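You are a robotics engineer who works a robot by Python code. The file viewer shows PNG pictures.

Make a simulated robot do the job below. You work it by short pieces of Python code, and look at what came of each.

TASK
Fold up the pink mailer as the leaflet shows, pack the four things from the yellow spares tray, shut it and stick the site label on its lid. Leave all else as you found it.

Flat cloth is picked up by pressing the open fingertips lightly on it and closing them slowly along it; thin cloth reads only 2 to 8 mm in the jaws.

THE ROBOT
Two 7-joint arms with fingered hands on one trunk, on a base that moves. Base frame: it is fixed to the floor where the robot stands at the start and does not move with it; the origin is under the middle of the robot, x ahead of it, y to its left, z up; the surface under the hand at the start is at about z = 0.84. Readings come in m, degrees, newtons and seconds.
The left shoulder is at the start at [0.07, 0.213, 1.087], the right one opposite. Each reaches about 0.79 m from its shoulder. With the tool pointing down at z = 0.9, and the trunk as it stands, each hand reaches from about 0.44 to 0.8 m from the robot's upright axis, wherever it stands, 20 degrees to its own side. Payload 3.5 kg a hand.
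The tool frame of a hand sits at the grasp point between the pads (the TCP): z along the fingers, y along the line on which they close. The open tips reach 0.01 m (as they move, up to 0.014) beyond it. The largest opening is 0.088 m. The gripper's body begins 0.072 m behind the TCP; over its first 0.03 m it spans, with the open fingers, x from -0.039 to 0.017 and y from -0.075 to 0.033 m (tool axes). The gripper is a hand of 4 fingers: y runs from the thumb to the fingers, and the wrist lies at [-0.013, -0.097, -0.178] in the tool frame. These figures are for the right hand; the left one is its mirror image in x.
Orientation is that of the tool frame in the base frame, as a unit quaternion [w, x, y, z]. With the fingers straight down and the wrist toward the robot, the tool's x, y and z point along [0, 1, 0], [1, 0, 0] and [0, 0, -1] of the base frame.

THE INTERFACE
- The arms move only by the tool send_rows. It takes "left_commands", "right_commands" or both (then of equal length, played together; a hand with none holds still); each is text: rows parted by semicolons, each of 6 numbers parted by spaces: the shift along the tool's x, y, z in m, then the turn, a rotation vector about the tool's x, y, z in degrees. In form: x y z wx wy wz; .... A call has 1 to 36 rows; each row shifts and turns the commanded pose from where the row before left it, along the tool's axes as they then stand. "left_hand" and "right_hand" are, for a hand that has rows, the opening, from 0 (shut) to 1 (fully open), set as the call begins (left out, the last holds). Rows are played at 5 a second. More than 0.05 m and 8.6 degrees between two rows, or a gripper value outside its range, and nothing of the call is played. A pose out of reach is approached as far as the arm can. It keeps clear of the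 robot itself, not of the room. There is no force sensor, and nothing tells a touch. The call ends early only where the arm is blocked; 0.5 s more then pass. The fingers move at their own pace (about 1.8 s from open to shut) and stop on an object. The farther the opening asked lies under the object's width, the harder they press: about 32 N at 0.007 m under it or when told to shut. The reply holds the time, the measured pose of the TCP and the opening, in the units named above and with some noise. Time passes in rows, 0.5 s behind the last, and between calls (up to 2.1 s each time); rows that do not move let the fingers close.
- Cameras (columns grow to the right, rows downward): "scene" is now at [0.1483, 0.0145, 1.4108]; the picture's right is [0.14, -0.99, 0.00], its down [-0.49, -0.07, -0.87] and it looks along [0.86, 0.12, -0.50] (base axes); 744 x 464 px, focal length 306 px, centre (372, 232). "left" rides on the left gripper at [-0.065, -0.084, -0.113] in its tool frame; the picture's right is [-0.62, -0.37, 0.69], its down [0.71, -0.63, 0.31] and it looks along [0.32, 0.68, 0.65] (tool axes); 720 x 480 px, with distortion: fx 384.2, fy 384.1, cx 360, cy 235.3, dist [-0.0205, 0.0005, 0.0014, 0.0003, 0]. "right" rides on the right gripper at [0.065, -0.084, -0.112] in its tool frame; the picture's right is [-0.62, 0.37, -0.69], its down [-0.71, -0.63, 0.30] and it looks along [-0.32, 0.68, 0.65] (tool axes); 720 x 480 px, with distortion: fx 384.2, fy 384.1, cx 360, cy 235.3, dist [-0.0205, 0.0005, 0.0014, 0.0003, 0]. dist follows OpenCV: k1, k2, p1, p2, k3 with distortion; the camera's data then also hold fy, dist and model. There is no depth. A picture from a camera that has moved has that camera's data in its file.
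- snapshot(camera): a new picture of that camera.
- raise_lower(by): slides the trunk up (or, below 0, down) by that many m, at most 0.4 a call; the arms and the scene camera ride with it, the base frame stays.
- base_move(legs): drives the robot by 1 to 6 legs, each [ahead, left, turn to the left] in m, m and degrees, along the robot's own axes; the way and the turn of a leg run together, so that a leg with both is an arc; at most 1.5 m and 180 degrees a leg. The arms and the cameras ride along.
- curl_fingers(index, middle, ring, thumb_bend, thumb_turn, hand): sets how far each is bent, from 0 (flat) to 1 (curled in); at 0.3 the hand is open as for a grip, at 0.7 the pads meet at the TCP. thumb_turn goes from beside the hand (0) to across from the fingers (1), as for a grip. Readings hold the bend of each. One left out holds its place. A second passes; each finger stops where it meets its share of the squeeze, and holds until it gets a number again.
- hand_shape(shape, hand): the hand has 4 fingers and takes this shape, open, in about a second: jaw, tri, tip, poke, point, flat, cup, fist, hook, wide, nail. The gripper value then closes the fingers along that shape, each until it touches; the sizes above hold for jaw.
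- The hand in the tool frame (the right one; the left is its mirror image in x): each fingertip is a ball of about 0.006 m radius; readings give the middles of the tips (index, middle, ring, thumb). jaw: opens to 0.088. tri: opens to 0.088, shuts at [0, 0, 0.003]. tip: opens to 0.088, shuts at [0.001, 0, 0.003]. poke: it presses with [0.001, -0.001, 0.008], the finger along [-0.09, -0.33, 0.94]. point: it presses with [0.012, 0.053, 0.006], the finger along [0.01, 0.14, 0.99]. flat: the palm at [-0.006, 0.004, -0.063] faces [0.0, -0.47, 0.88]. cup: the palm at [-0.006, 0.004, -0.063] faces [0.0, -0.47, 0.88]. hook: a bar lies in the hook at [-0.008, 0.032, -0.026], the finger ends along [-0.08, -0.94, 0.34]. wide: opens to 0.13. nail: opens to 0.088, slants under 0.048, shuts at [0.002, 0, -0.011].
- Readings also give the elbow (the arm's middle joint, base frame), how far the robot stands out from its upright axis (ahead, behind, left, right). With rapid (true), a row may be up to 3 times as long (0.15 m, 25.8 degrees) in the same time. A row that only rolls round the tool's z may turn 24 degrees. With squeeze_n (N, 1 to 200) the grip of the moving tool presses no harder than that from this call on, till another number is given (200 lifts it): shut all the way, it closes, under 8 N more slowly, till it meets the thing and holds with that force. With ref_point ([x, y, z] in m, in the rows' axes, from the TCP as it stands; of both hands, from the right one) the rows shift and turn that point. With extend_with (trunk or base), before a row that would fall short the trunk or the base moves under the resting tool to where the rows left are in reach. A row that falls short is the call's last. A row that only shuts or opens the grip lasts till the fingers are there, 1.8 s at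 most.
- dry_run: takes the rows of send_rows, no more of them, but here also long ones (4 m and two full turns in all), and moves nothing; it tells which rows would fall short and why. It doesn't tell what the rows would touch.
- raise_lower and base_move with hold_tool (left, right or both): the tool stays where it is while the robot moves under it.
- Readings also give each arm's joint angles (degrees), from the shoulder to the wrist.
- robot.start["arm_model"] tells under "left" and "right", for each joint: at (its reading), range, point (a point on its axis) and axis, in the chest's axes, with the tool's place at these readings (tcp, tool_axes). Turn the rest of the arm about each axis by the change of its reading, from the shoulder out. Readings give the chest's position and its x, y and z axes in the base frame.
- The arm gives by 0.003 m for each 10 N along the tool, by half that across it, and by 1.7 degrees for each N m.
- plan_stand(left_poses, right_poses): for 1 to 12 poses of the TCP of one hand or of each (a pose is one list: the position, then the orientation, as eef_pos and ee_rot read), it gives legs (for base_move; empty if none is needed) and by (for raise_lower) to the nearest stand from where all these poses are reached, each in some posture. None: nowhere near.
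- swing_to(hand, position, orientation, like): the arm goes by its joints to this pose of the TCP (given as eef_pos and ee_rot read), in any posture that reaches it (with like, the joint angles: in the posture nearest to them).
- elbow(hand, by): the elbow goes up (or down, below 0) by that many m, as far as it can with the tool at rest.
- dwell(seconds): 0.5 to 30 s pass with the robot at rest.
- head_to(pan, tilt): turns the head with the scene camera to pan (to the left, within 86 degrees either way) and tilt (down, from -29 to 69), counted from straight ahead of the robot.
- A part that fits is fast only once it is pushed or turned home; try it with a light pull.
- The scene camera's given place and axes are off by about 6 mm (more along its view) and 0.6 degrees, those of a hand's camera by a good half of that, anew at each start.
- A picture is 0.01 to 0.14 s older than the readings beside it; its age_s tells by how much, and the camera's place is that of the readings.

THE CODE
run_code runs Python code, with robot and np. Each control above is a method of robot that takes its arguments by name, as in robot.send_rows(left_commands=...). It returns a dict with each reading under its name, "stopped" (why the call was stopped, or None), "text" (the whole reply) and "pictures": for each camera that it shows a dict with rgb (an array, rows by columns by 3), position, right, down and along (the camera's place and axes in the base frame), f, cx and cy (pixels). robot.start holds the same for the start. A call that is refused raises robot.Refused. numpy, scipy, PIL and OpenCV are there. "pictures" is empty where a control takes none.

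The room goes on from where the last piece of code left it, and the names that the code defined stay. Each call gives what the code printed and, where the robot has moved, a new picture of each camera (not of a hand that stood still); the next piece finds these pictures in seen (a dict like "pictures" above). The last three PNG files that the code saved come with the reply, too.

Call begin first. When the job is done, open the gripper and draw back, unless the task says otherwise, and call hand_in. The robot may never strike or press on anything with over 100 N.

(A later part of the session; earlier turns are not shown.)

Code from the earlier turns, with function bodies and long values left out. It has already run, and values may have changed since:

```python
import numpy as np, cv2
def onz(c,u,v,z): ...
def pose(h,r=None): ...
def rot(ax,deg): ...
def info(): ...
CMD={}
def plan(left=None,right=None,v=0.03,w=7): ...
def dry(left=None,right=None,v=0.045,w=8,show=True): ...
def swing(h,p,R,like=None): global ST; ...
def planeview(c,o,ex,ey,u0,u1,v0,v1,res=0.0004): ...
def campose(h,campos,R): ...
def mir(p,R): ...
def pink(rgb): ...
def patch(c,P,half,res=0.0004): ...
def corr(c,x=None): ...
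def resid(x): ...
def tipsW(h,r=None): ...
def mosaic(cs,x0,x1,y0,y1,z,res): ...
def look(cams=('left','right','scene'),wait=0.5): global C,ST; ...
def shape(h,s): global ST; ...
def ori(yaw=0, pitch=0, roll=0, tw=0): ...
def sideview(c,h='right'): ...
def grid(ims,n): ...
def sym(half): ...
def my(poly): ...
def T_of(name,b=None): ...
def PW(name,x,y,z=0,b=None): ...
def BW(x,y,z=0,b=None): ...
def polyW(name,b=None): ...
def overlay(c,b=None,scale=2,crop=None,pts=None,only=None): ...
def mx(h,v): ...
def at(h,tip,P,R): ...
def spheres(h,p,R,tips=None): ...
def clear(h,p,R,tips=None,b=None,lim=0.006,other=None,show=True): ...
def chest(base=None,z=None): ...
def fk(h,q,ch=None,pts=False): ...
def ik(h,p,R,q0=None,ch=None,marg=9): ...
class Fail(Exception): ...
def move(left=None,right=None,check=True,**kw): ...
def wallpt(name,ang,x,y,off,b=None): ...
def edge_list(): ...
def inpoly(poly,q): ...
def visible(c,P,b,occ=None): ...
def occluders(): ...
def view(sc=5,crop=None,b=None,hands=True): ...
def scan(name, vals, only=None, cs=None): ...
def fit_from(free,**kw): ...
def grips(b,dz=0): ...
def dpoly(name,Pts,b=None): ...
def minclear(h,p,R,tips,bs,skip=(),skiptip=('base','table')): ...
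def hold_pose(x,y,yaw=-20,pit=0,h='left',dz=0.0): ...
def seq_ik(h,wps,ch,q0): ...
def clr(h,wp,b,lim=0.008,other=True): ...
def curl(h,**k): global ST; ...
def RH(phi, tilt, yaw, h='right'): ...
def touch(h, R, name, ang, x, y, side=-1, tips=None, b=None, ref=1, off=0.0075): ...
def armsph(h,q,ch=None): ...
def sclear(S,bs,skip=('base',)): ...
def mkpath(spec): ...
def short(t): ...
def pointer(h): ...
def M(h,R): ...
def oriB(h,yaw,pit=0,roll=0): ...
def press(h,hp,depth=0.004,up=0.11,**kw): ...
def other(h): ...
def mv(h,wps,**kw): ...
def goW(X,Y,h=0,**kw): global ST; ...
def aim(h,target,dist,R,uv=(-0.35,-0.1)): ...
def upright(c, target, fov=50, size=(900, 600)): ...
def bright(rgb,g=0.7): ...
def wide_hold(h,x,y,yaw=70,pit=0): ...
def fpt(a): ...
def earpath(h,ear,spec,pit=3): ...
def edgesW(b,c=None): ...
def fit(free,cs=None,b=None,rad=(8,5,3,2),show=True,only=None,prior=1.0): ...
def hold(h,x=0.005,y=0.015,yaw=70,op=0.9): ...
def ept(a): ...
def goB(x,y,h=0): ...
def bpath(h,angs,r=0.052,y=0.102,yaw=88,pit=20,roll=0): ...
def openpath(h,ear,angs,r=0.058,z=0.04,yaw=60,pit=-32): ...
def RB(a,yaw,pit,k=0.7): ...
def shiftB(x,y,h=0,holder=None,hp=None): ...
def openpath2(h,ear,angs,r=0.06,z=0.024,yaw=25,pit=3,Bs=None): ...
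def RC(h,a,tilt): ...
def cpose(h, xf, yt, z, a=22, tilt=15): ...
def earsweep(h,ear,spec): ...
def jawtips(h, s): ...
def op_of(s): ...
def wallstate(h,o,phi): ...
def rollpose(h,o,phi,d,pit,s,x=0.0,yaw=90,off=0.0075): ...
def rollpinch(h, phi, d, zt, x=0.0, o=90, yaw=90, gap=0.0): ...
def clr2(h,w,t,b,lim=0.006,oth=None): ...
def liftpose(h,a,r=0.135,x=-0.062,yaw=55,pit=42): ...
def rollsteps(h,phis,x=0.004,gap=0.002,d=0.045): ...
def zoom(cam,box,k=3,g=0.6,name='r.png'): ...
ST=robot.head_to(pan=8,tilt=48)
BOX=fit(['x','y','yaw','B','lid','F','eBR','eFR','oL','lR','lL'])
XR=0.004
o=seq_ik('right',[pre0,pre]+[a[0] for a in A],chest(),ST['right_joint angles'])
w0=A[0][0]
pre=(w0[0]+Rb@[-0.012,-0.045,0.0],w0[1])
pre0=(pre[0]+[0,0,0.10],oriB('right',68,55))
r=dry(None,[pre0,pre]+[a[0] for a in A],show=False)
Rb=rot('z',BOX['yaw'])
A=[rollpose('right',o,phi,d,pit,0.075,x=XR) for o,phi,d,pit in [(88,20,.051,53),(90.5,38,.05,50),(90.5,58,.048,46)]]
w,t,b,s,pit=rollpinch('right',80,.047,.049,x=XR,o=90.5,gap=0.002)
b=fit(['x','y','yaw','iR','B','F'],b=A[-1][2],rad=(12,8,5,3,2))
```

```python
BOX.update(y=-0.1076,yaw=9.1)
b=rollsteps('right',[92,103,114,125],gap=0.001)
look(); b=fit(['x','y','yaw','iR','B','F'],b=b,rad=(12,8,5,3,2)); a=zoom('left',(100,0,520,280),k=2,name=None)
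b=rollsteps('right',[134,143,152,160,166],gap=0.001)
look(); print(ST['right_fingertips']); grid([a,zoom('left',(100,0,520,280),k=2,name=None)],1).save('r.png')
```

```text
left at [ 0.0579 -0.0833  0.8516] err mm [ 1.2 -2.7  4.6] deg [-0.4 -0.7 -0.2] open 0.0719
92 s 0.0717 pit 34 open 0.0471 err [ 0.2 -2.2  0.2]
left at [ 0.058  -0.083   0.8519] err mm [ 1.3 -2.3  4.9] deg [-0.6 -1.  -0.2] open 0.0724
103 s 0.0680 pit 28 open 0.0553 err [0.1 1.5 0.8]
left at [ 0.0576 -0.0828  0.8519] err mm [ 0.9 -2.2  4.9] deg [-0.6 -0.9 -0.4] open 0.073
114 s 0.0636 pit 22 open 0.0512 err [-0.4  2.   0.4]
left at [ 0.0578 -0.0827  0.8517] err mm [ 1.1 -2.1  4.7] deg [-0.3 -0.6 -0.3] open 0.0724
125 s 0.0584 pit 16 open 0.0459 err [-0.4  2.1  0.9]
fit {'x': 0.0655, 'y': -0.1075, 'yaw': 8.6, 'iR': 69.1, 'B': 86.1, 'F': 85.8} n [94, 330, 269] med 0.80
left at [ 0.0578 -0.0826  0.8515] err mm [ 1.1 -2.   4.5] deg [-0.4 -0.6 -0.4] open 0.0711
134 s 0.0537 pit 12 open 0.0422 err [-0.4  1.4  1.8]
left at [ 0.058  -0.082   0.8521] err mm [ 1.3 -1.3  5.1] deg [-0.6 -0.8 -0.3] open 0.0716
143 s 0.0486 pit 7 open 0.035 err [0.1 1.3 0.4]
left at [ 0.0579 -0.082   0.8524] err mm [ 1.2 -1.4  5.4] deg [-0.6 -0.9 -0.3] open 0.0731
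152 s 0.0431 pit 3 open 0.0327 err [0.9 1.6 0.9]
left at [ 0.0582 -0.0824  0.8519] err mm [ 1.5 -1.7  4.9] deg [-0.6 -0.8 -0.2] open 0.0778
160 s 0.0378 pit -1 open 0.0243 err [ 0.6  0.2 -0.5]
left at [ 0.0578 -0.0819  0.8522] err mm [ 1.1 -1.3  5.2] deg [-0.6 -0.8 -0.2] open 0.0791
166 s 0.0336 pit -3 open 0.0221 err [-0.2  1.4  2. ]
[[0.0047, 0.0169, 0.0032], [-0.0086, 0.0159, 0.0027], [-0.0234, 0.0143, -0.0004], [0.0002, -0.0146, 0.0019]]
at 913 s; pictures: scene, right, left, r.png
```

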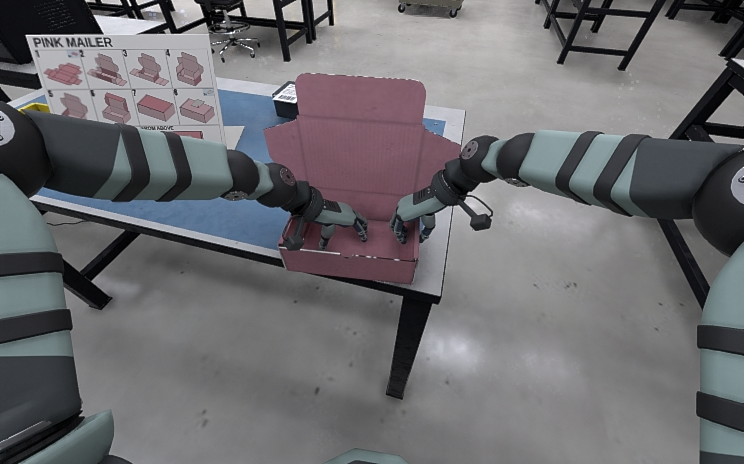

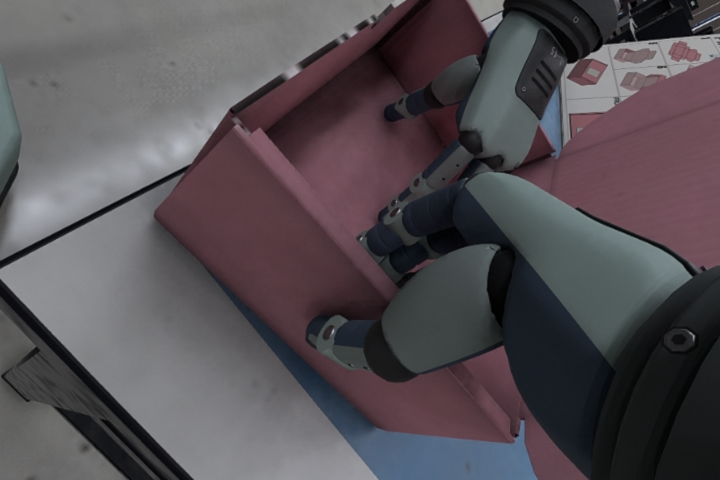

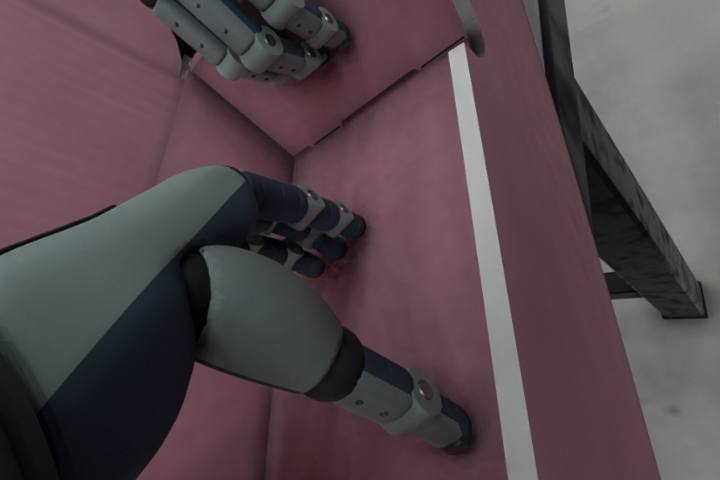

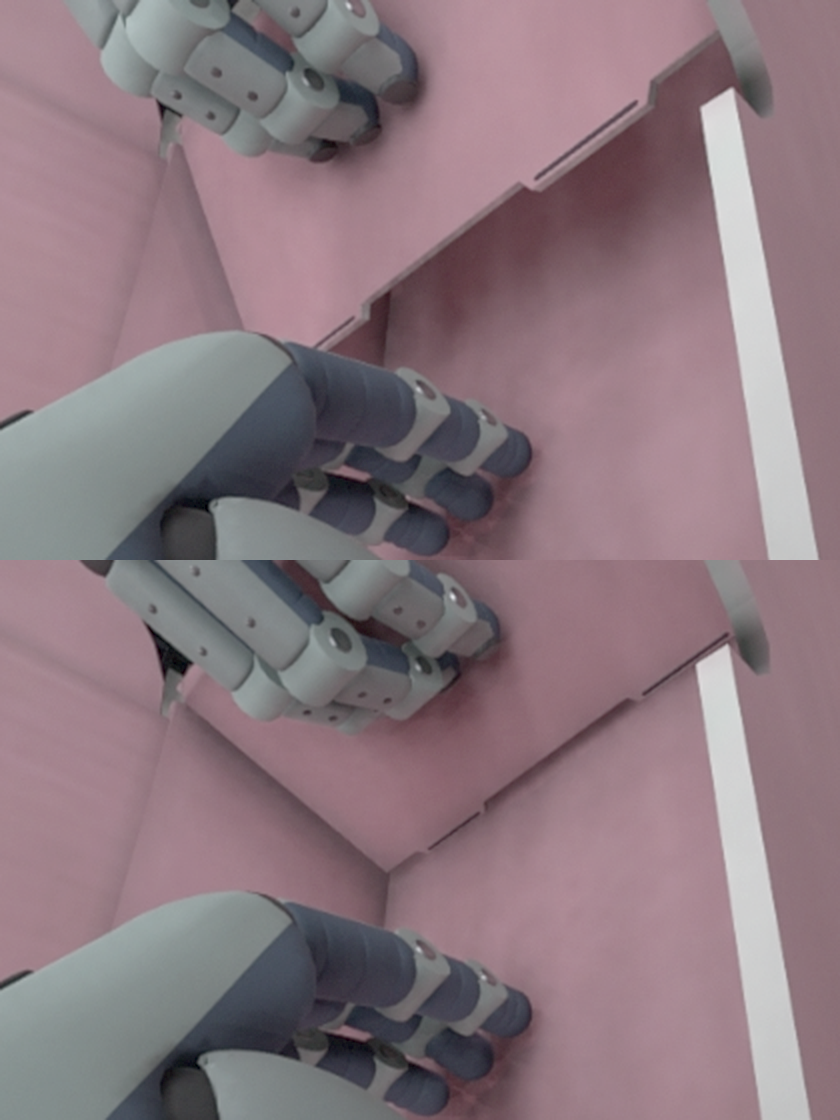

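```python
w,t,b,s,pit=rollpinch('right',178,0.045,0.036,x=XR,o=90.5,gap=0.0)
wz=(w[0]+[0,0,0.004],w[1])
mv('right',[wz],rh=0.06,v=0.006,hold=5,quiet=True); print(ST['right_opening'],((pose('right')[0]-CMD['right'][0])@Rb*1000).round(1))
look(); a=zoom('left',(140,0,520,200),name=None)
mv('right',[(wz[0]+[0,0,-0.007],w[1])],v=0.003,hold=2,quiet=True); print(ST['right_opening'],((pose('right')[0]-CMD['right'][0])@Rb*1000).round(1))
mv('right',[(wz[0]+[0,0,-0.003],w[1])],rh=0.3,hold=4,quiet=True); print(ST['right_opening'])
look(); grid([a,zoom('left',(140,0,520,200),name=None)],1).save('r.png')
```

```text
left at [ 0.0581 -0.0821  0.852 ] err mm [ 1.4 -1.4  5. ] deg [-0.3 -0.6 -0.3] open 0.078
0.0132 [ 0.4 -1.3 -0.5]
left at [ 0.0563 -0.0824  0.8511] err mm [-0.3 -1.8  4.1] deg [-0.4 -0.8 -0.2] open 0.0777
right at [ 0.0779 -0.2251  0.8849] err mm [-1.3  0.4  5.8] deg [ 0.4 -0.1  0.2] open 0.0104
0.0104 [-1.2  0.6  5.8]
left at [ 0.0568 -0.0822  0.851 ] err mm [ 0.1 -1.6  4. ] deg [-0.4 -0.7 -0.2] open 0.0776
0.0262
at 919 s; pictures: scene, right, left, r.png
```

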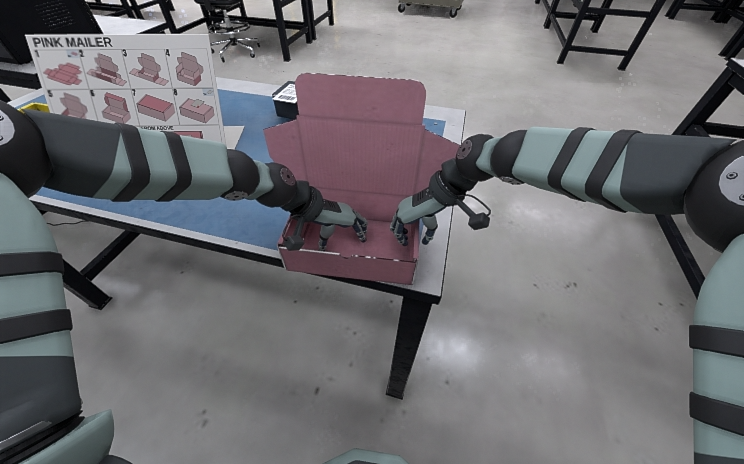

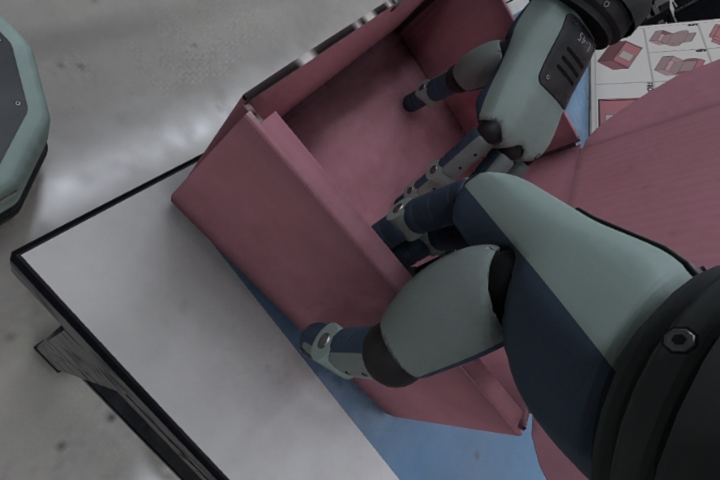

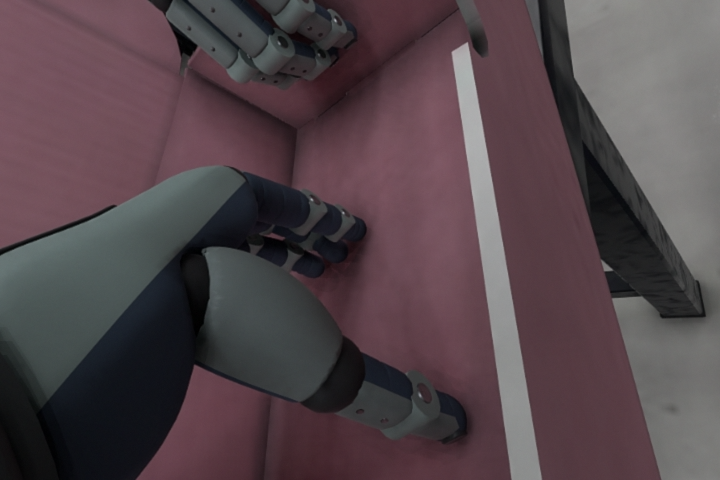

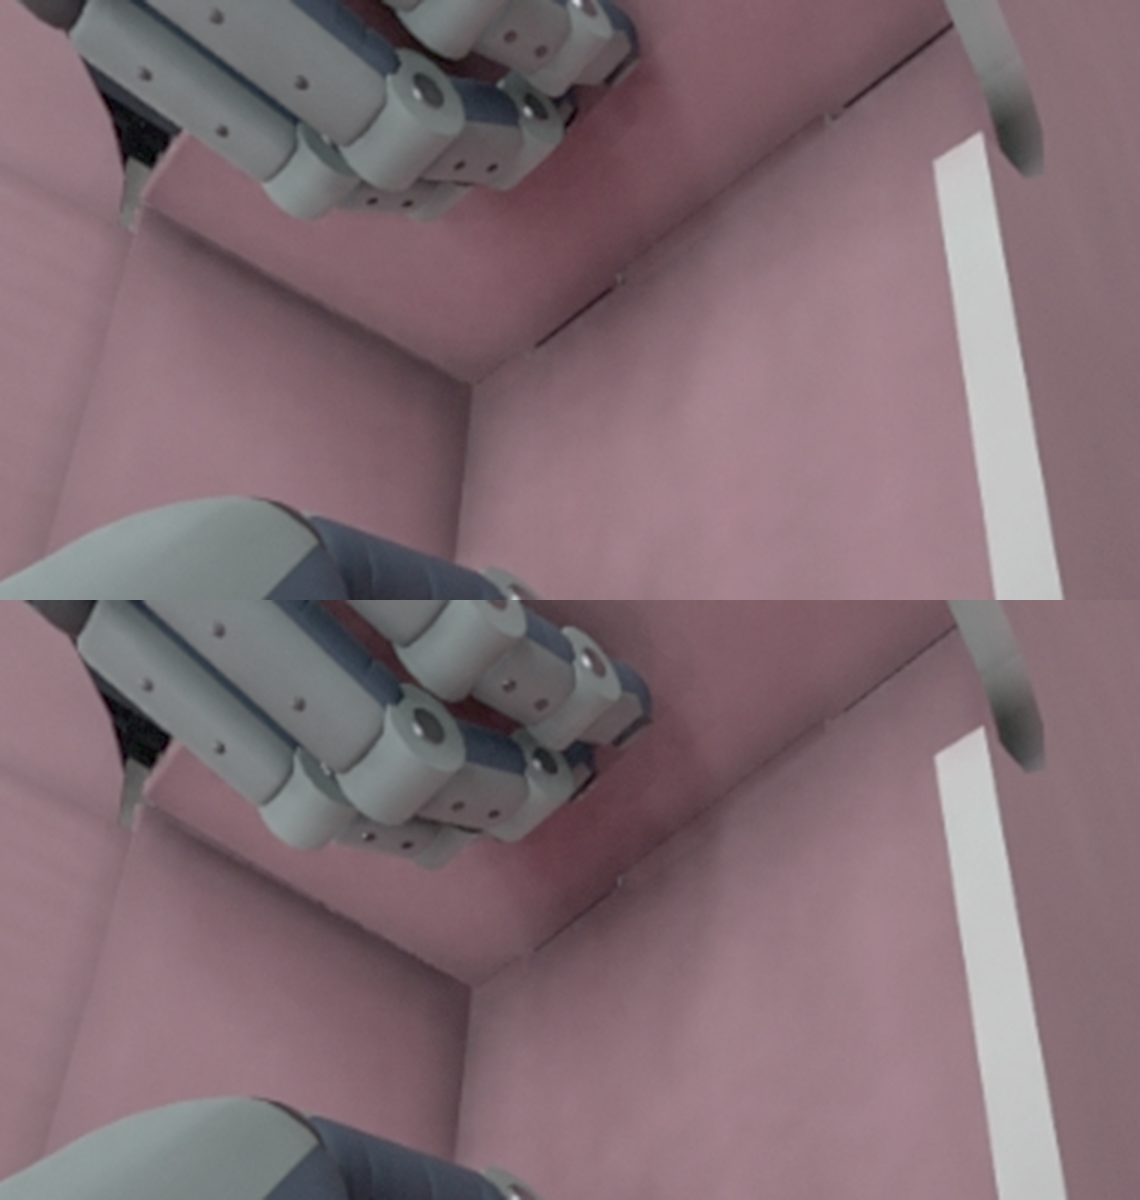

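```python
BOX.update(oR=90.5,sR=89.5,iR=90,eBR=90,eFR=90,oL=90.5)
p,R=CMD['left']; move(left=(p+[0,0,0.02],R),v=0.01,quiet=True); move(left=(p+[0,0,0.10],R),lh=0.4,quiet=True)
look(); BOX=fit(['x','y','yaw','B','F','lid'])
def wallgrip(h,z=0.05,b=None):
    b=b or BOX; sg=1 if h=='left' else -1; Rz=rot('z',b['yaw'])
    R=Rz@M(h,ori(90,0)); P=np.array([b['x'],b['y'],b['z']])+Rz@[0.0,sg*0.1205,z]
    return at(h,(-0.005,0,0.002),P,R)
gL,gR=wallgrip('left'),wallgrip('right')
T={**BOX,'x':0.11,'y':-0.10,'yaw':0.0}
tL,tR=wallgrip('left',b=T),wallgrip('right',b=T)
print(clr('left',gL,BOX),clr('right',gR,BOX))
r=dry([(gL[0]+[0,0,0.06],gL[1]),gL,tL],[gR,gR,tR],show=False); print(short(r['text']))
```

```text
fit {'x': 0.065, 'y': -0.1066, 'yaw': 8.3, 'B': 86.3, 'F': 86.4, 'lid': 0.2} n [268, 235, 361] med 0.50
{} {'f0/iR': 8}
every row is in reach
at 922 s; pictures: scene, left
```

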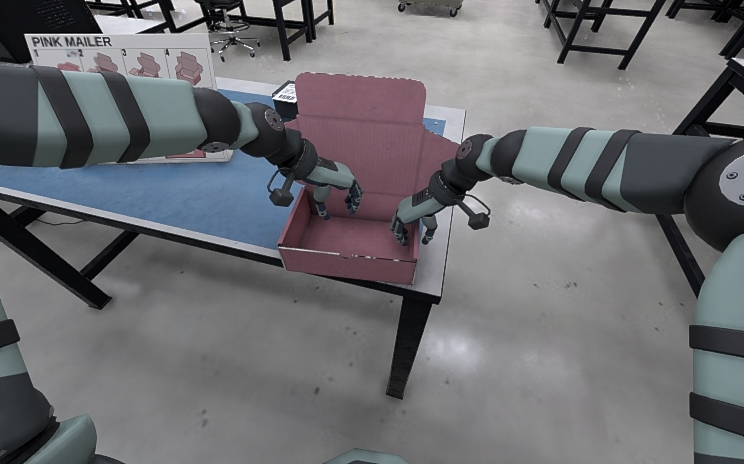

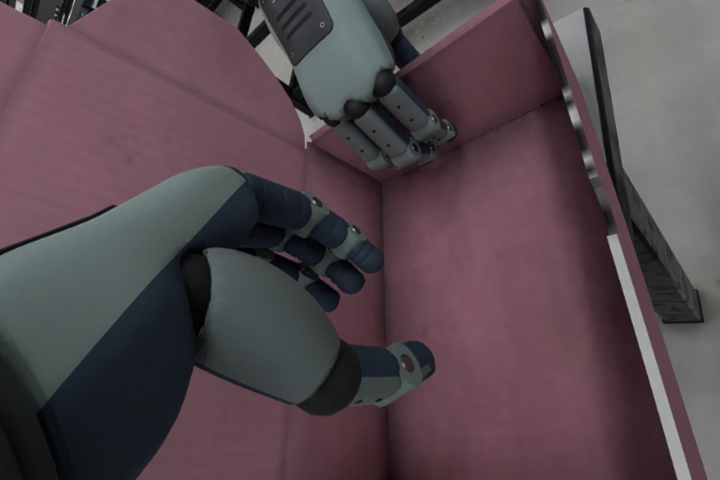

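```python
move(left=(gL[0]+[0,0,0.06],gL[1]),right=gR,quiet=True)
move(left=gL,right=gR,v=0.015,quiet=True)
move(left=gL,right=gR,lh=0.0,rh=0.0,squeeze_n=9,hold=7,quiet=True); print(ST['left_opening'],ST['right_opening'])
up=np.array([0,0,0.005])
move(left=[(gL[0]+up,gL[1]),(tL[0]+up,tL[1]),tL],right=[(gR[0]+up,gR[1]),(tR[0]+up,tR[1]),tR],v=0.005,w=1.5)
move(left=tL,right=tR,lh=0.4,rh=0.4,squeeze_n=200,hold=5,quiet=True)
move(left=(tL[0]+[0,0,0.07],tL[1]),right=(tR[0]+[0,0,0.07],tR[1]),v=0.015,quiet=True)
BOX.update(x=T['x'],y=T['y'],yaw=0.0); Rb=rot('z',0)
move(left=(BW(-0.06,0.20,0.15),oriB('left',60,0)),right=(BW(-0.06,-0.20,0.15),oriB('right',60,0)),quiet=True)
look(); BOX=fit(['x','y','yaw','B','F','lid','lL','lR','tuck'],rad=(12,8,5,3,2)); view()
```

```text
0.004 0.0059
left at [0.1051 0.0185 0.8984] err mm [ 0.1 -2.   1.9] deg [-0.2 -0.  -0.2] open 0.0041
right at [ 0.1057 -0.2204  0.8958] err mm [ 0.7  0.1 -0.7] deg [-0.1  0.1  0.3] open 0.0062
fit {'x': 0.1106, 'y': -0.0999, 'yaw': -0.3, 'B': 87.6, 'F': 85.7, 'lid': -3.0, 'lL': 0.5, 'lR': 5.1, 'tuck': 8.8} n [387, 414, 443] med 0.47
at 939 s; pictures: scene, right, left, s.png, h.png
```

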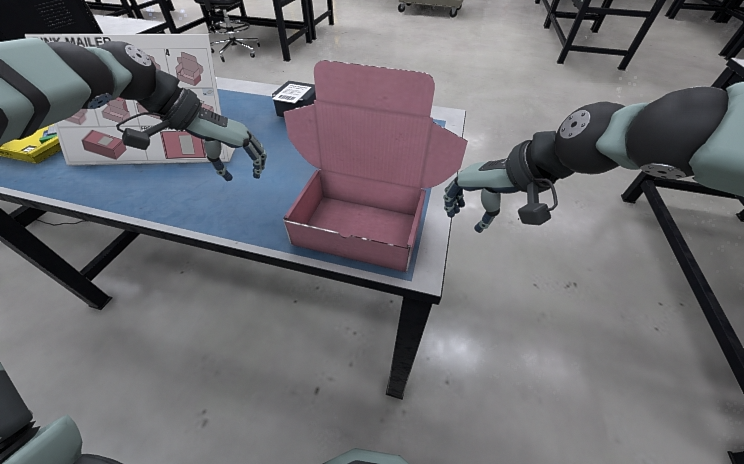

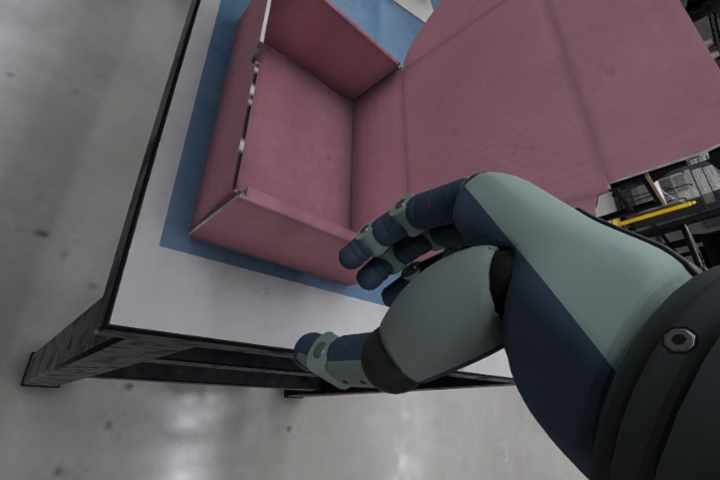

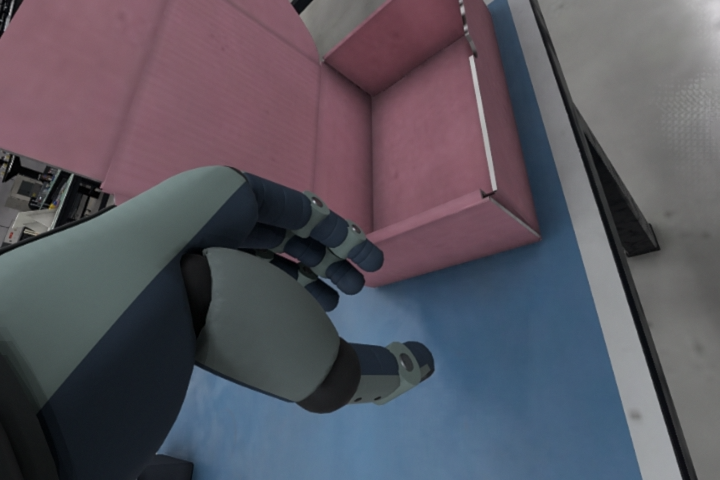

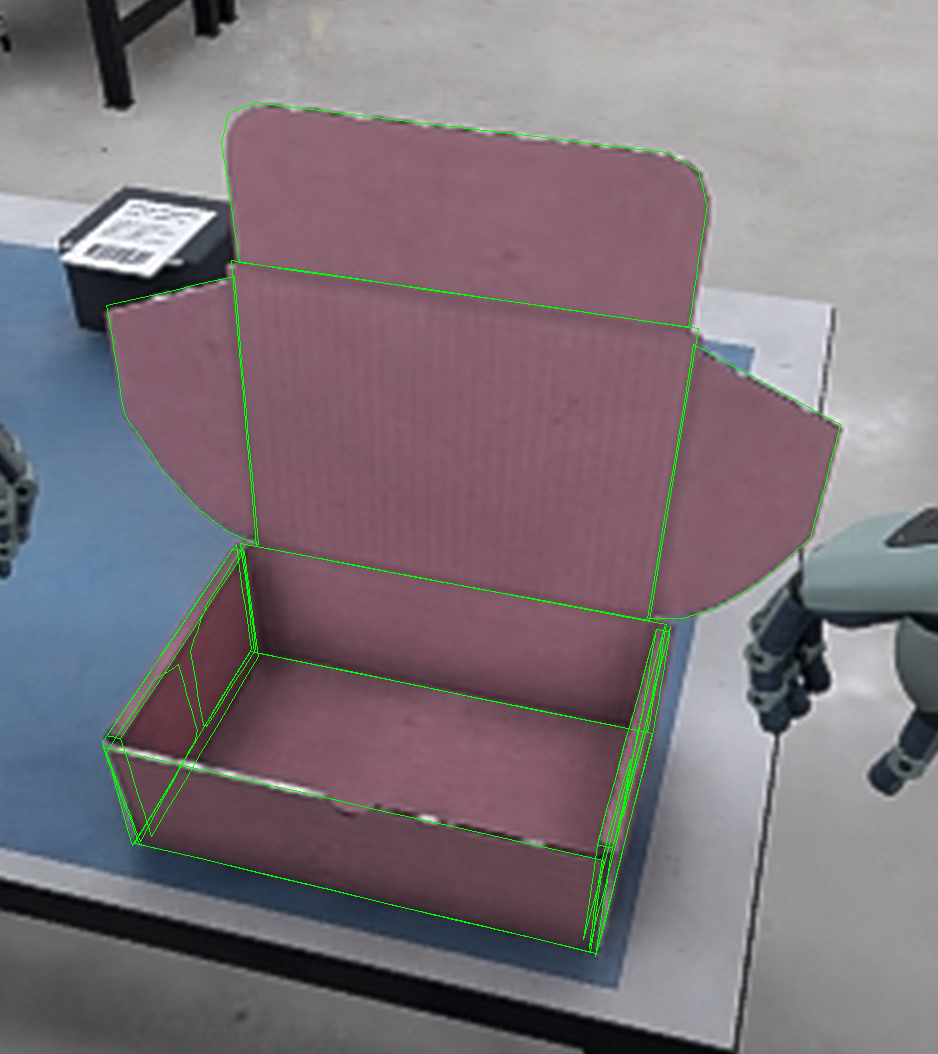

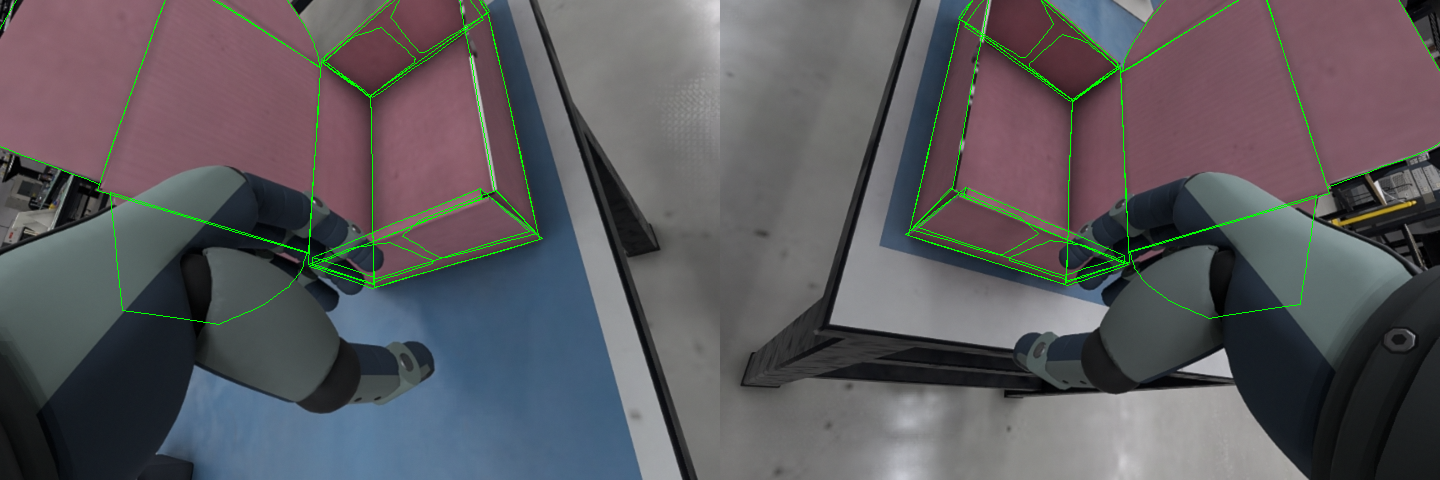

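```python
goW(-0.56,-0.25,0)
move(left=(np.array([-0.12,0.03,1.0]),ori(-45,0)),right=(np.array([-0.12,-0.53,1.0]),ori(45,0)),quiet=True)
goW(-0.42,0.50,0)
ST=robot.head_to(pan=5,tilt=35)
look(); zoom('scene',(220,100,560,380),k=4,g=0.9); info()
```

```text
base None [0.5438, 1.1345, -97.9]
baseW [-0.5556 -0.253  -0.2   ]
base None [1.2757, 0.904, -97.7]
baseW [-0.4251  0.501   0.    ]
t 950.5 base [-0.4251  0.501   0.    ] chest z 1.0486 stopped None
left [0.0157 0.7807 0.9979] x [0.71 0.71 0.  ] y [ 0.71 -0.71 -0.  ] z [ 0.  0. -1.] open 0.0338 jaw J [170.5, 61.1, 27.6, 114.0, 48.4, -32.3, -77.4] elb [-0.3   0.96  1.19]
right [0.0158 0.2201 0.9988] x [-0.71  0.71  0.  ] y [0.71 0.71 0.  ] z [-0.  0. -1.] open 0.0337 jaw J [170.3, 61.1, 28.0, 113.8, 48.3, -32.6, -77.7] elb [-0.3   0.04  1.2 ]
at 950 s; pictures: scene, right, left, r.png
```

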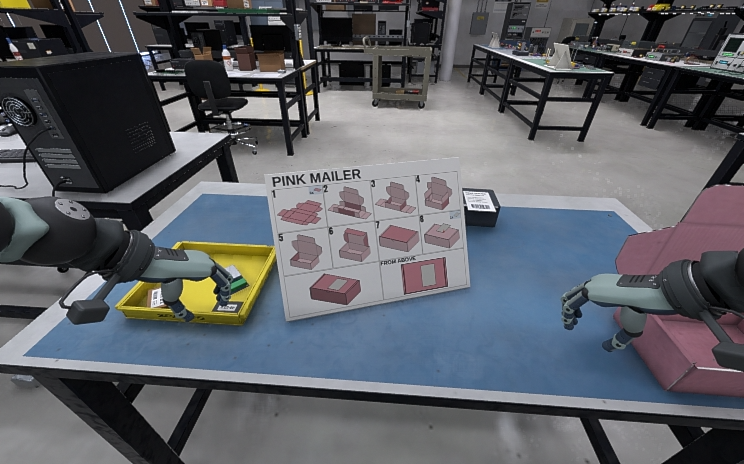

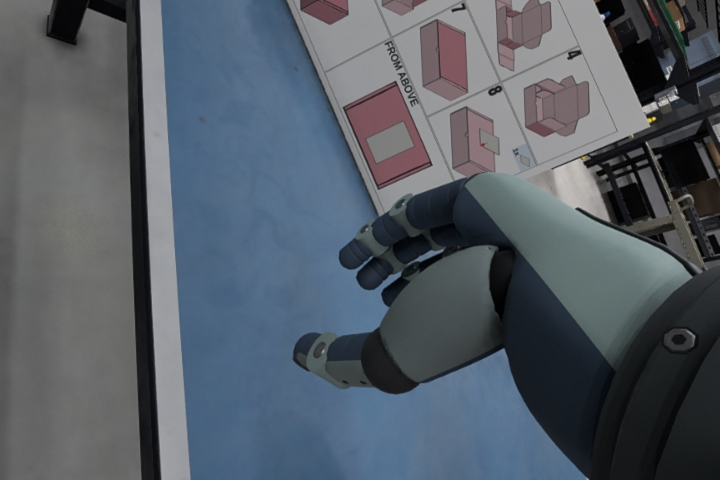

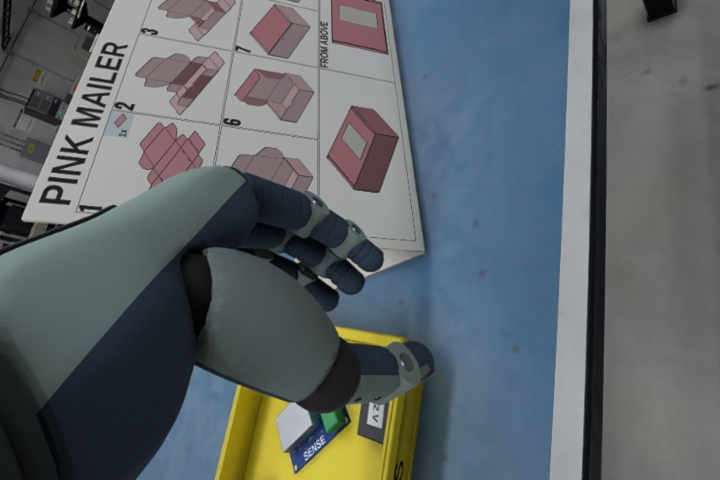

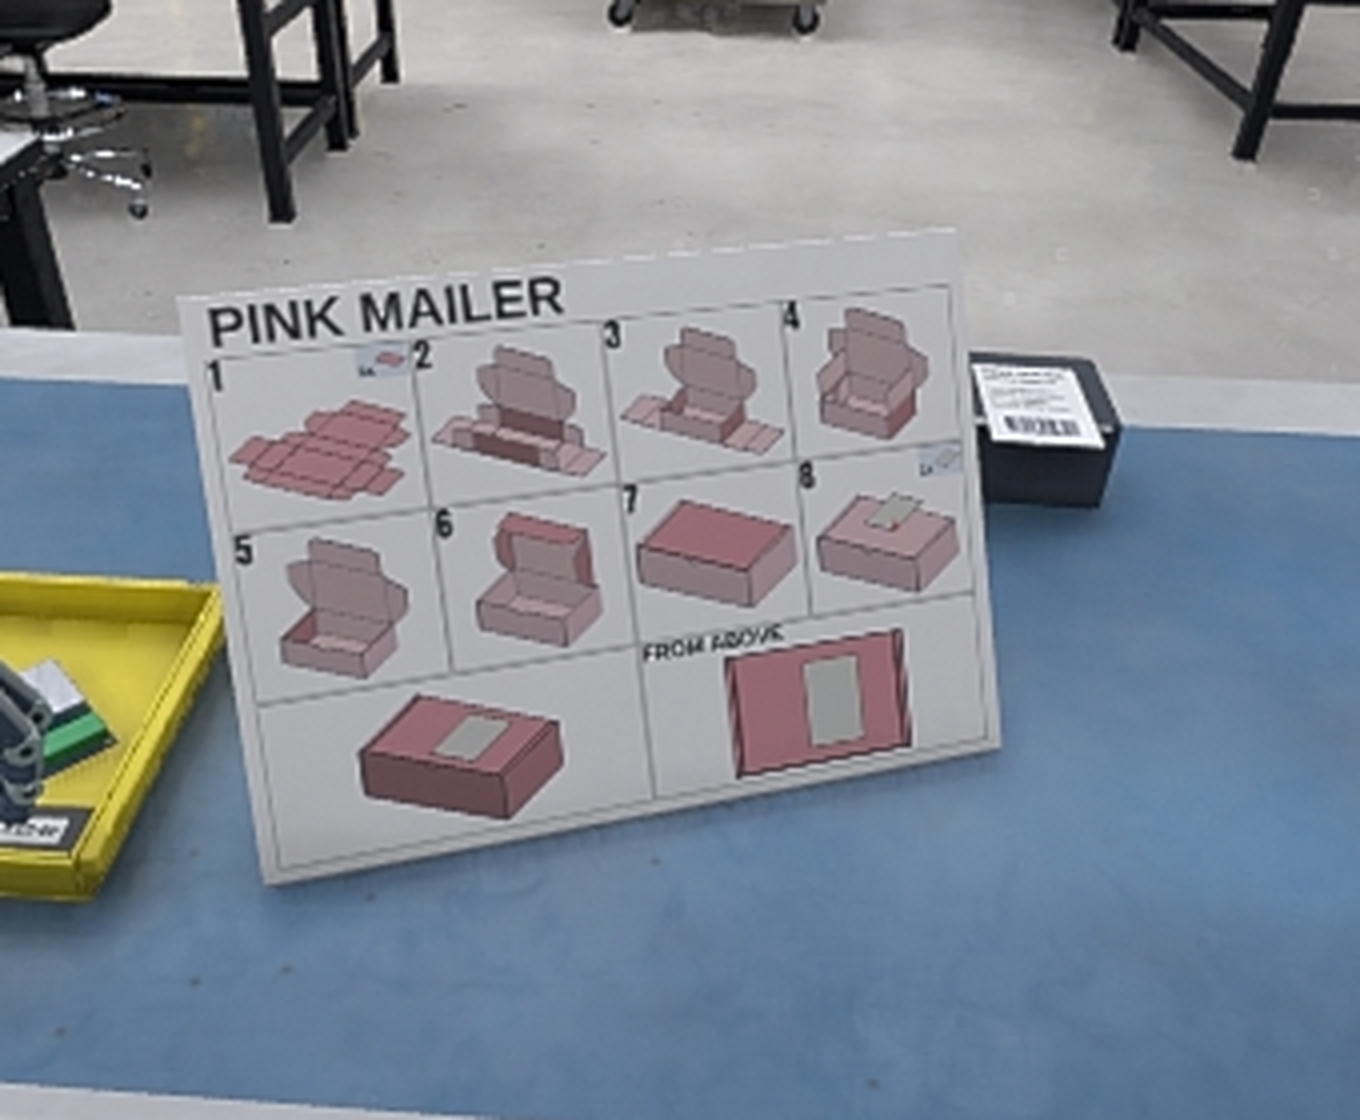

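```python
goW(-0.50,0.50,0)
goW(-0.50,-0.16,0)
ST=robot.head_to(pan=8,tilt=40)
look(); BOX=fit(['x','y','yaw'],rad=(14,10,6,3,2)); BOX=fit(['x','y','yaw','B','F','lid','lL','lR','tuck']); Rb=rot('z',BOX['yaw'])
def tuckpinch(h,th,lead,y,r=0.052,lid=None,b=None):
    b={**(b or BOX),'tuck':th}
    if lid is not None: b['lid']=lid
    P=PW('tuck',0.312+r,y,0,b); pit=b['B']+b['lid']-90+th+lead
    return at(h,(0,0,0.003),P,oriB(h,0,pit)),b
TP=[tuckpinch('right',th,ld,-0.04) for th,ld in [(BOX['tuck'],0),(25,6),(50,8),(75,6),(88,2),(100,-8)]]
hpL=wide_hold('left',0.0,0.045,78); oth=spheres('left',*hpL,tips=jawtips('left',0.091))
print(clr2('left',hpL,jawtips('left',0.091),BOX,lim=0.01))
for w,b in TP: print(w[0],clr2('right',w,jawtips('right',0.015),b,lim=0.012,oth=oth))
def flappinch(h,th,a,r=0.053,u=0.097,b=None):
    k='lL' if h=='left' else 'lR'; sg=1 if h=='left' else -1; b={**(b or BOX),k:th}
    P=PW(k,0.1565+u,sg*(0.11+r),0,b); R=Rb@rot('y',90-b['B']-b['lid'])@Rb.T@RC(h,a,0)
    return at(h,(0,0,0.003),P,R),b
def flappush(h,th,a,s,r=0.053,u=0.097,b=None):
    k='lL' if h=='left' else 'lR'; sg=1 if h=='left' else -1; b={**(b or BOX),k:th}
    P=PW(k,0.1565+u,sg*(0.11+r),-0.0075,b); R=Rb@rot('y',90-b['B']-b['lid'])@Rb.T@RC(h,a,0); t=jawtips(h,s)
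    return (P-R@mx(h,[0,s/2,0.003]),R),b
FP=[flappinch('right',th,a) for th,a in [(5,-5),(25,-32),(50,-58)]]+[flappush('right',th,a,0.05) for th,a in [(52,-58),(75,-50),(100,-35),(130,-15)]]
for i,(w,b) in enumerate(FP): print(w[0],clr2('right',w,jawtips('right',0.015 if i<3 else 0.05),b,lim=0.012,oth=oth))
for bx,by,cz in [(-0.50,-0.06,1.05),(-0.53,-0.06,1.05),(-0.56,-0.06,1.05),(-0.53,-0.06,1.13),(-0.56,-0.06,1.13),(-0.53,0.0,1.13)]:
    p=BW(bx,by); ch=chest((p[0],p[1],BOX['yaw']),cz)
    o=seq_ik('right',[w for w,b in TP],ch,ST['right_joint angles']); o2=seq_ik('right',[w for w,b in FP],ch,[80,56,82,83,4,-45,-27]); oL=seq_ik('left',[hpL],ch,ST['left_joint angles'])
    print(bx,by,cz,[float(e) for q,e in o+o2+oL]); print('   ',o[0][0],o[-1][0],o2[0][0],o2[2][0],oL[0][0])
```

```text
base None [1.283, 0.9783, -97.7]
baseW [-0.4998  0.5006  0.    ]
base None [0.6206, 1.0652, -97.6]
baseW [-0.4972 -0.1675  0.1   ]
fit {'x': 0.1095, 'y': -0.1011, 'yaw': -0.1} n [316, 298, 494] med 0.51
fit {'x': 0.1088, 'y': -0.1011, 'yaw': -0.0, 'B': 83.8, 'F': 86.6, 'lid': 2.1, 'lL': 2.6, 'lR': 5.3, 'tuck': 7.5} n [320, 300, 506] med 0.48
{'f0/base': -1, 'f1/base': -1, 'f2/base': 2, 'thumb/base': 0, 'f0/table': 1, 'f1/table': 1, 'f2/table': 4, 'thumb/table': 2}
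[ 0.2037 -0.1412  1.1321] {'f0/tuck': 0, 'f1/tuck': 1, 'f2/tuck': 1, 'thumb/tuck': 0}
[ 0.187  -0.1412  1.1284] {'f0/tuck': 0, 'f1/tuck': 0, 'f2/tuck': 0, 'thumb/tuck': 0}
[ 0.1671 -0.1411  1.1151] {'f0/tuck': 0, 'f1/tuck': 0, 'f2/tuck': 0, 'thumb/tuck': 0}
[ 0.1548 -0.1411  1.0949] {'f0/tuck': 0, 'f1/tuck': 0, 'f2/tuck': 0, 'thumb/tuck': 0}
[ 0.1522 -0.1411  1.0829] {'f0/tuck': 0, 'f1/tuck': 0, 'f2/tuck': 0, 'thumb/tuck': 0}
[ 0.1522 -0.1411  1.0719] {'f0/tuck': 0, 'f1/tuck': 0, 'f2/tuck': 1, 'thumb/tuck': 0}
[ 0.1978 -0.2669  1.0191] {'f0/lR': 0, 'f1/lR': 1, 'f2/lR': 1, 'thumb/lR': 0}
[ 0.1787 -0.2617  1.0205] {'f0/lR': 0, 'f1/lR': 0, 'f2/lR': 0, 'thumb/lR': 0}
[ 0.1596 -0.2468  1.0219] {'f0/lR': 0, 'f1/lR': 0, 'f2/lR': 0, 'thumb/lR': 0}
[ 0.1499 -0.2301  1.0226] {'f0/lR': 0, 'f1/lR': 0, 'f2/lR': 0}
[ 0.1352 -0.2149  1.0236] {'f0/lR': 1, 'f1/lR': 1, 'f2/lR': 2}
[ 0.1272 -0.1974  1.0242] {'f0/lR': 1, 'f1/lR': 1, 'f2/lR': 3}
[ 0.1325 -0.1792  1.0238] {'f0/lR': 1, 'f1/lR': 1, 'f2/lR': 3}
-0.5 -0.06 1.05 [0.0, 0.0, 0.0, 42.2, 70.4, 79.2, 0.0, 0.0, 0.0, 0.0, 0.0, 0.7, 0.0, 0.0]
    [145. -15.  42.  50.  55. -43. -17.] [145. -19.  40. 111.  80.  63.  54.] [ 83.  60.  92. 104.   0.  -5.  -1.] [ 87.  42.  88. 131.   2.  93.   4.] [125.  35.  42. 102.  18. -27. -89.]
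-0.53 -0.06 1.05 [1.1, 0.0, 0.0, 31.9, 58.7, 66.7, 0.0, 0.0, 0.0, 0.0, 0.0, 0.0, 0.0, 0.0]
    [142. -19.  27.  43.  39. -52.  -8.] [137. -19.  38. 102.  80.  68.  50.] [83. 56. 93. 96.  1. -8. -2.] [ 87.  41.  88. 124.   1.  88.   3.] [122.  32.  43.  93.  18. -32. -90.]
-0.56 -0.06 1.05 [11.1, 0.0, 0.0, 19.7, 44.6, 0.0, 0.0, 0.0, 0.0, 0.0, 0.0, 0.0, 0.0, 0.0]
    [138. -19.  20.  38.  27. -54.  -1.] [105.   3.  71.  94.  69. 111.  -2.] [ 83.  51.  94.  87.   2. -12.  -2.] [ 86.  40.  89. 118.   0.  83.   1.] [118.  28.  43.  84.  17. -37. -91.]
-0.53 -0.06 1.13 [0.0, 0.0, 0.0, 54.5, 7.6, 14.5, 0.0, 0.0, 0.0, 0.0, 0.0, 0.0, 0.0, 0.0]
    [136. -12.  46.  56.  53. -29. -15.] [115.  -7.  36. 103.   0. 111. -36.] [ 73.  53.  92.  92.  -7. -10.  -8.] [  39.   19.  115.  116.  -80.   52. -103.] [111.  30.  41.  90.  13. -26. -94.]
-0.56 -0.06 1.13 [0.0, 0.0, 0.0, 39.5, 0.0, 0.0, 0.0, 0.0, 0.0, 0.0, 0.0, 0.0, 0.0, 0.0]
    [131. -18.  36.  42.  48. -38. -16.] [108.  -4.  43.  95.  23. 111. -21.] [ 73.  48.  93.  83.  -5. -14.  -8.] [ 59.  27.  92. 108. -80.  64. -79.] [108.  27.  42.  81.  13. -31. -95.]
-0.53 0.0 1.13 [0.0, 0.0, 0.0, 53.5, 82.1, 90.2, 0.0, 0.0, 0.0, 0.0, 0.0, 0.0, 0.0, 0.0]
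    [139.  -1.  47.  67.  52. -24. -17.] [130. -19.  25. 106.  80.  72.  62.] [ 72.  59.  92.  88.  -8. -20.  -7.] [ 55.  40.  94. 120. -79.  61. -79.] [109.  23.  45.  89.  13. -22. -89.]
at 959 s; pictures: scene, right, left
```

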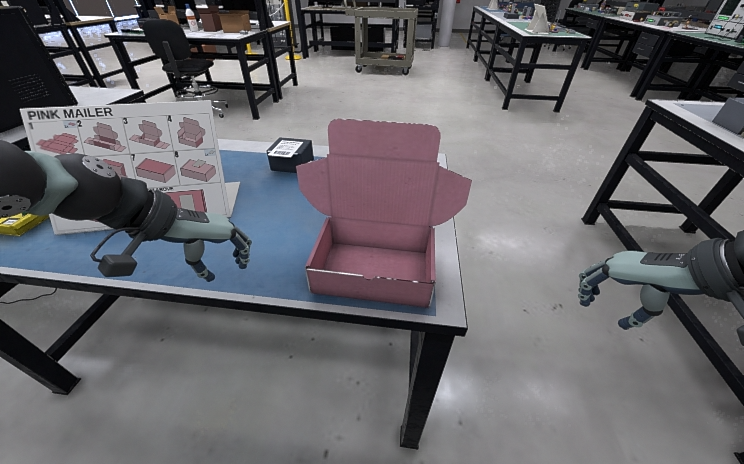

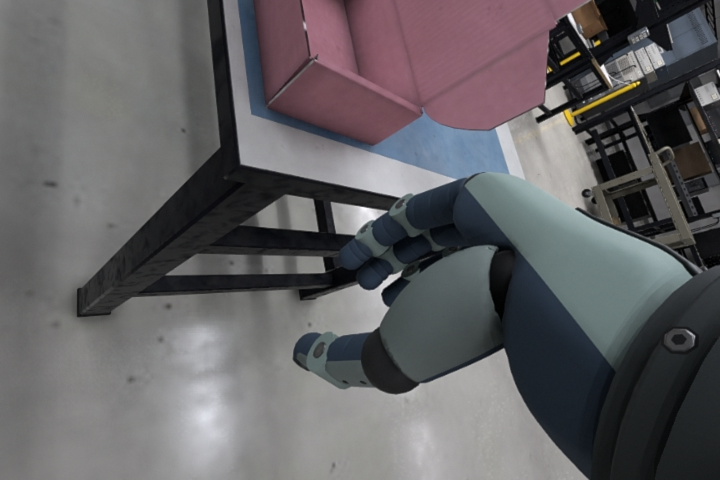

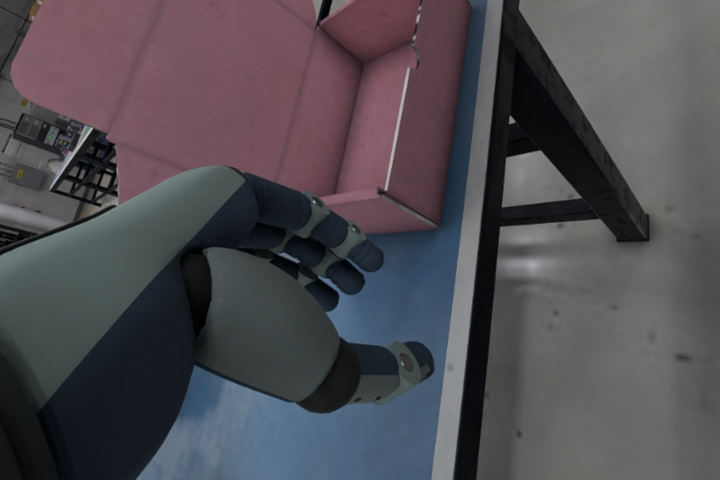

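```python
goB(-0.515,-0.05)
look(); BOX=fit(['x','y','yaw'],rad=(10,6,3,2)); BOX=fit(['x','y','yaw','B','F','lid','lL','lR','tuck']); Rb=rot('z',BOX['yaw'])
hpL=wide_hold('left',0.0,0.03,68)
move(left=(hpL[0]+[0,0,0.125],hpL[1]),lh=0.9,quiet=True)
hold('left',0.0,0.03,68)
def tuckpush(h,th,pit,s,y,r=0.052,yaw=0,b=None):
    b={**(b or BOX),'tuck':th}; P=PW('tuck',0.312+r,y,-0.0075,b); R=oriB(h,yaw,pit)
    return (P-R@mx(h,[0,s/2,0.003]),R),b
TP=[tuckpinch('right',th,ld,-0.04) for th,ld in [(BOX['tuck'],0),(25,7),(38,8),(52,8)]]
TQ=[tuckpush('right',th,pit,0.045,-0.04) for th,pit in [(54,56),(70,52),(85,48),(100,45)]]
oth=spheres('left',*pose('left'))
for w,b in TQ: print(w[0],clr2('right',w,jawtips('right',0.045),b,lim=0.012,oth=oth))
w0=TP[0][0]; pre=(w0[0]+[0,0,0.04],w0[1]); pre0=(w0[0]+Rb@[-0.10,-0.12,0.04],oriB('right',20,5))
r=dry(None,[pre0,pre]+[w for w,b in TP+TQ],show=False); print(r['text'][:500])
```

```text
base None [0.6205, 0.9694, -97.8]
baseW [-0.4023 -0.1549 -0.1   ]
fit {'x': 0.1105, 'y': -0.1009, 'yaw': -0.3} n [284, 262, 529] med 0.49
fit {'x': 0.1108, 'y': -0.101, 'yaw': -0.4, 'B': 84.5, 'F': 85.7, 'lid': 2.5, 'lL': 2.6, 'lR': 4.5, 'tuck': 4.1} n [287, 263, 531] med 0.37
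left at [ 0.1066 -0.0745  0.8516] err mm [ 0.2 -1.7  4.6] deg [-0.4 -0.7  0.1] open 0.079
[ 0.1541 -0.1413  1.099 ] {'f0/tuck': 0, 'f1/tuck': 0, 'f2/tuck': 0}
[ 0.1437 -0.1412  1.0888] {'f0/tuck': 1, 'f1/tuck': 1, 'f2/tuck': 1}
[ 0.1371 -0.1412  1.0774] {'f0/tuck': 1, 'f1/tuck': 1, 'f2/tuck': 2}
[ 0.1343 -0.1412  1.0648] {'f0/tuck': 1, 'f1/tuck': 1, 'f2/tuck': 3}
right hand would fall short: row 10 (row 10: the arm would meet the robot's body; short by 0.024 m and 3.0 degrees; another posture of the arm reaches the last pose; with extend_with the robot looks for a place from which the rows are in reach)
right fingertips at the last pose, as now bent (base frame): [[0.564, 0.416, 1.08], [0.551, 0.419, 1.079], [0.537, 0.422, 1.082], [0.564, 0.451, 1.046]]
at 968 s; pictures: scene, right, left
```

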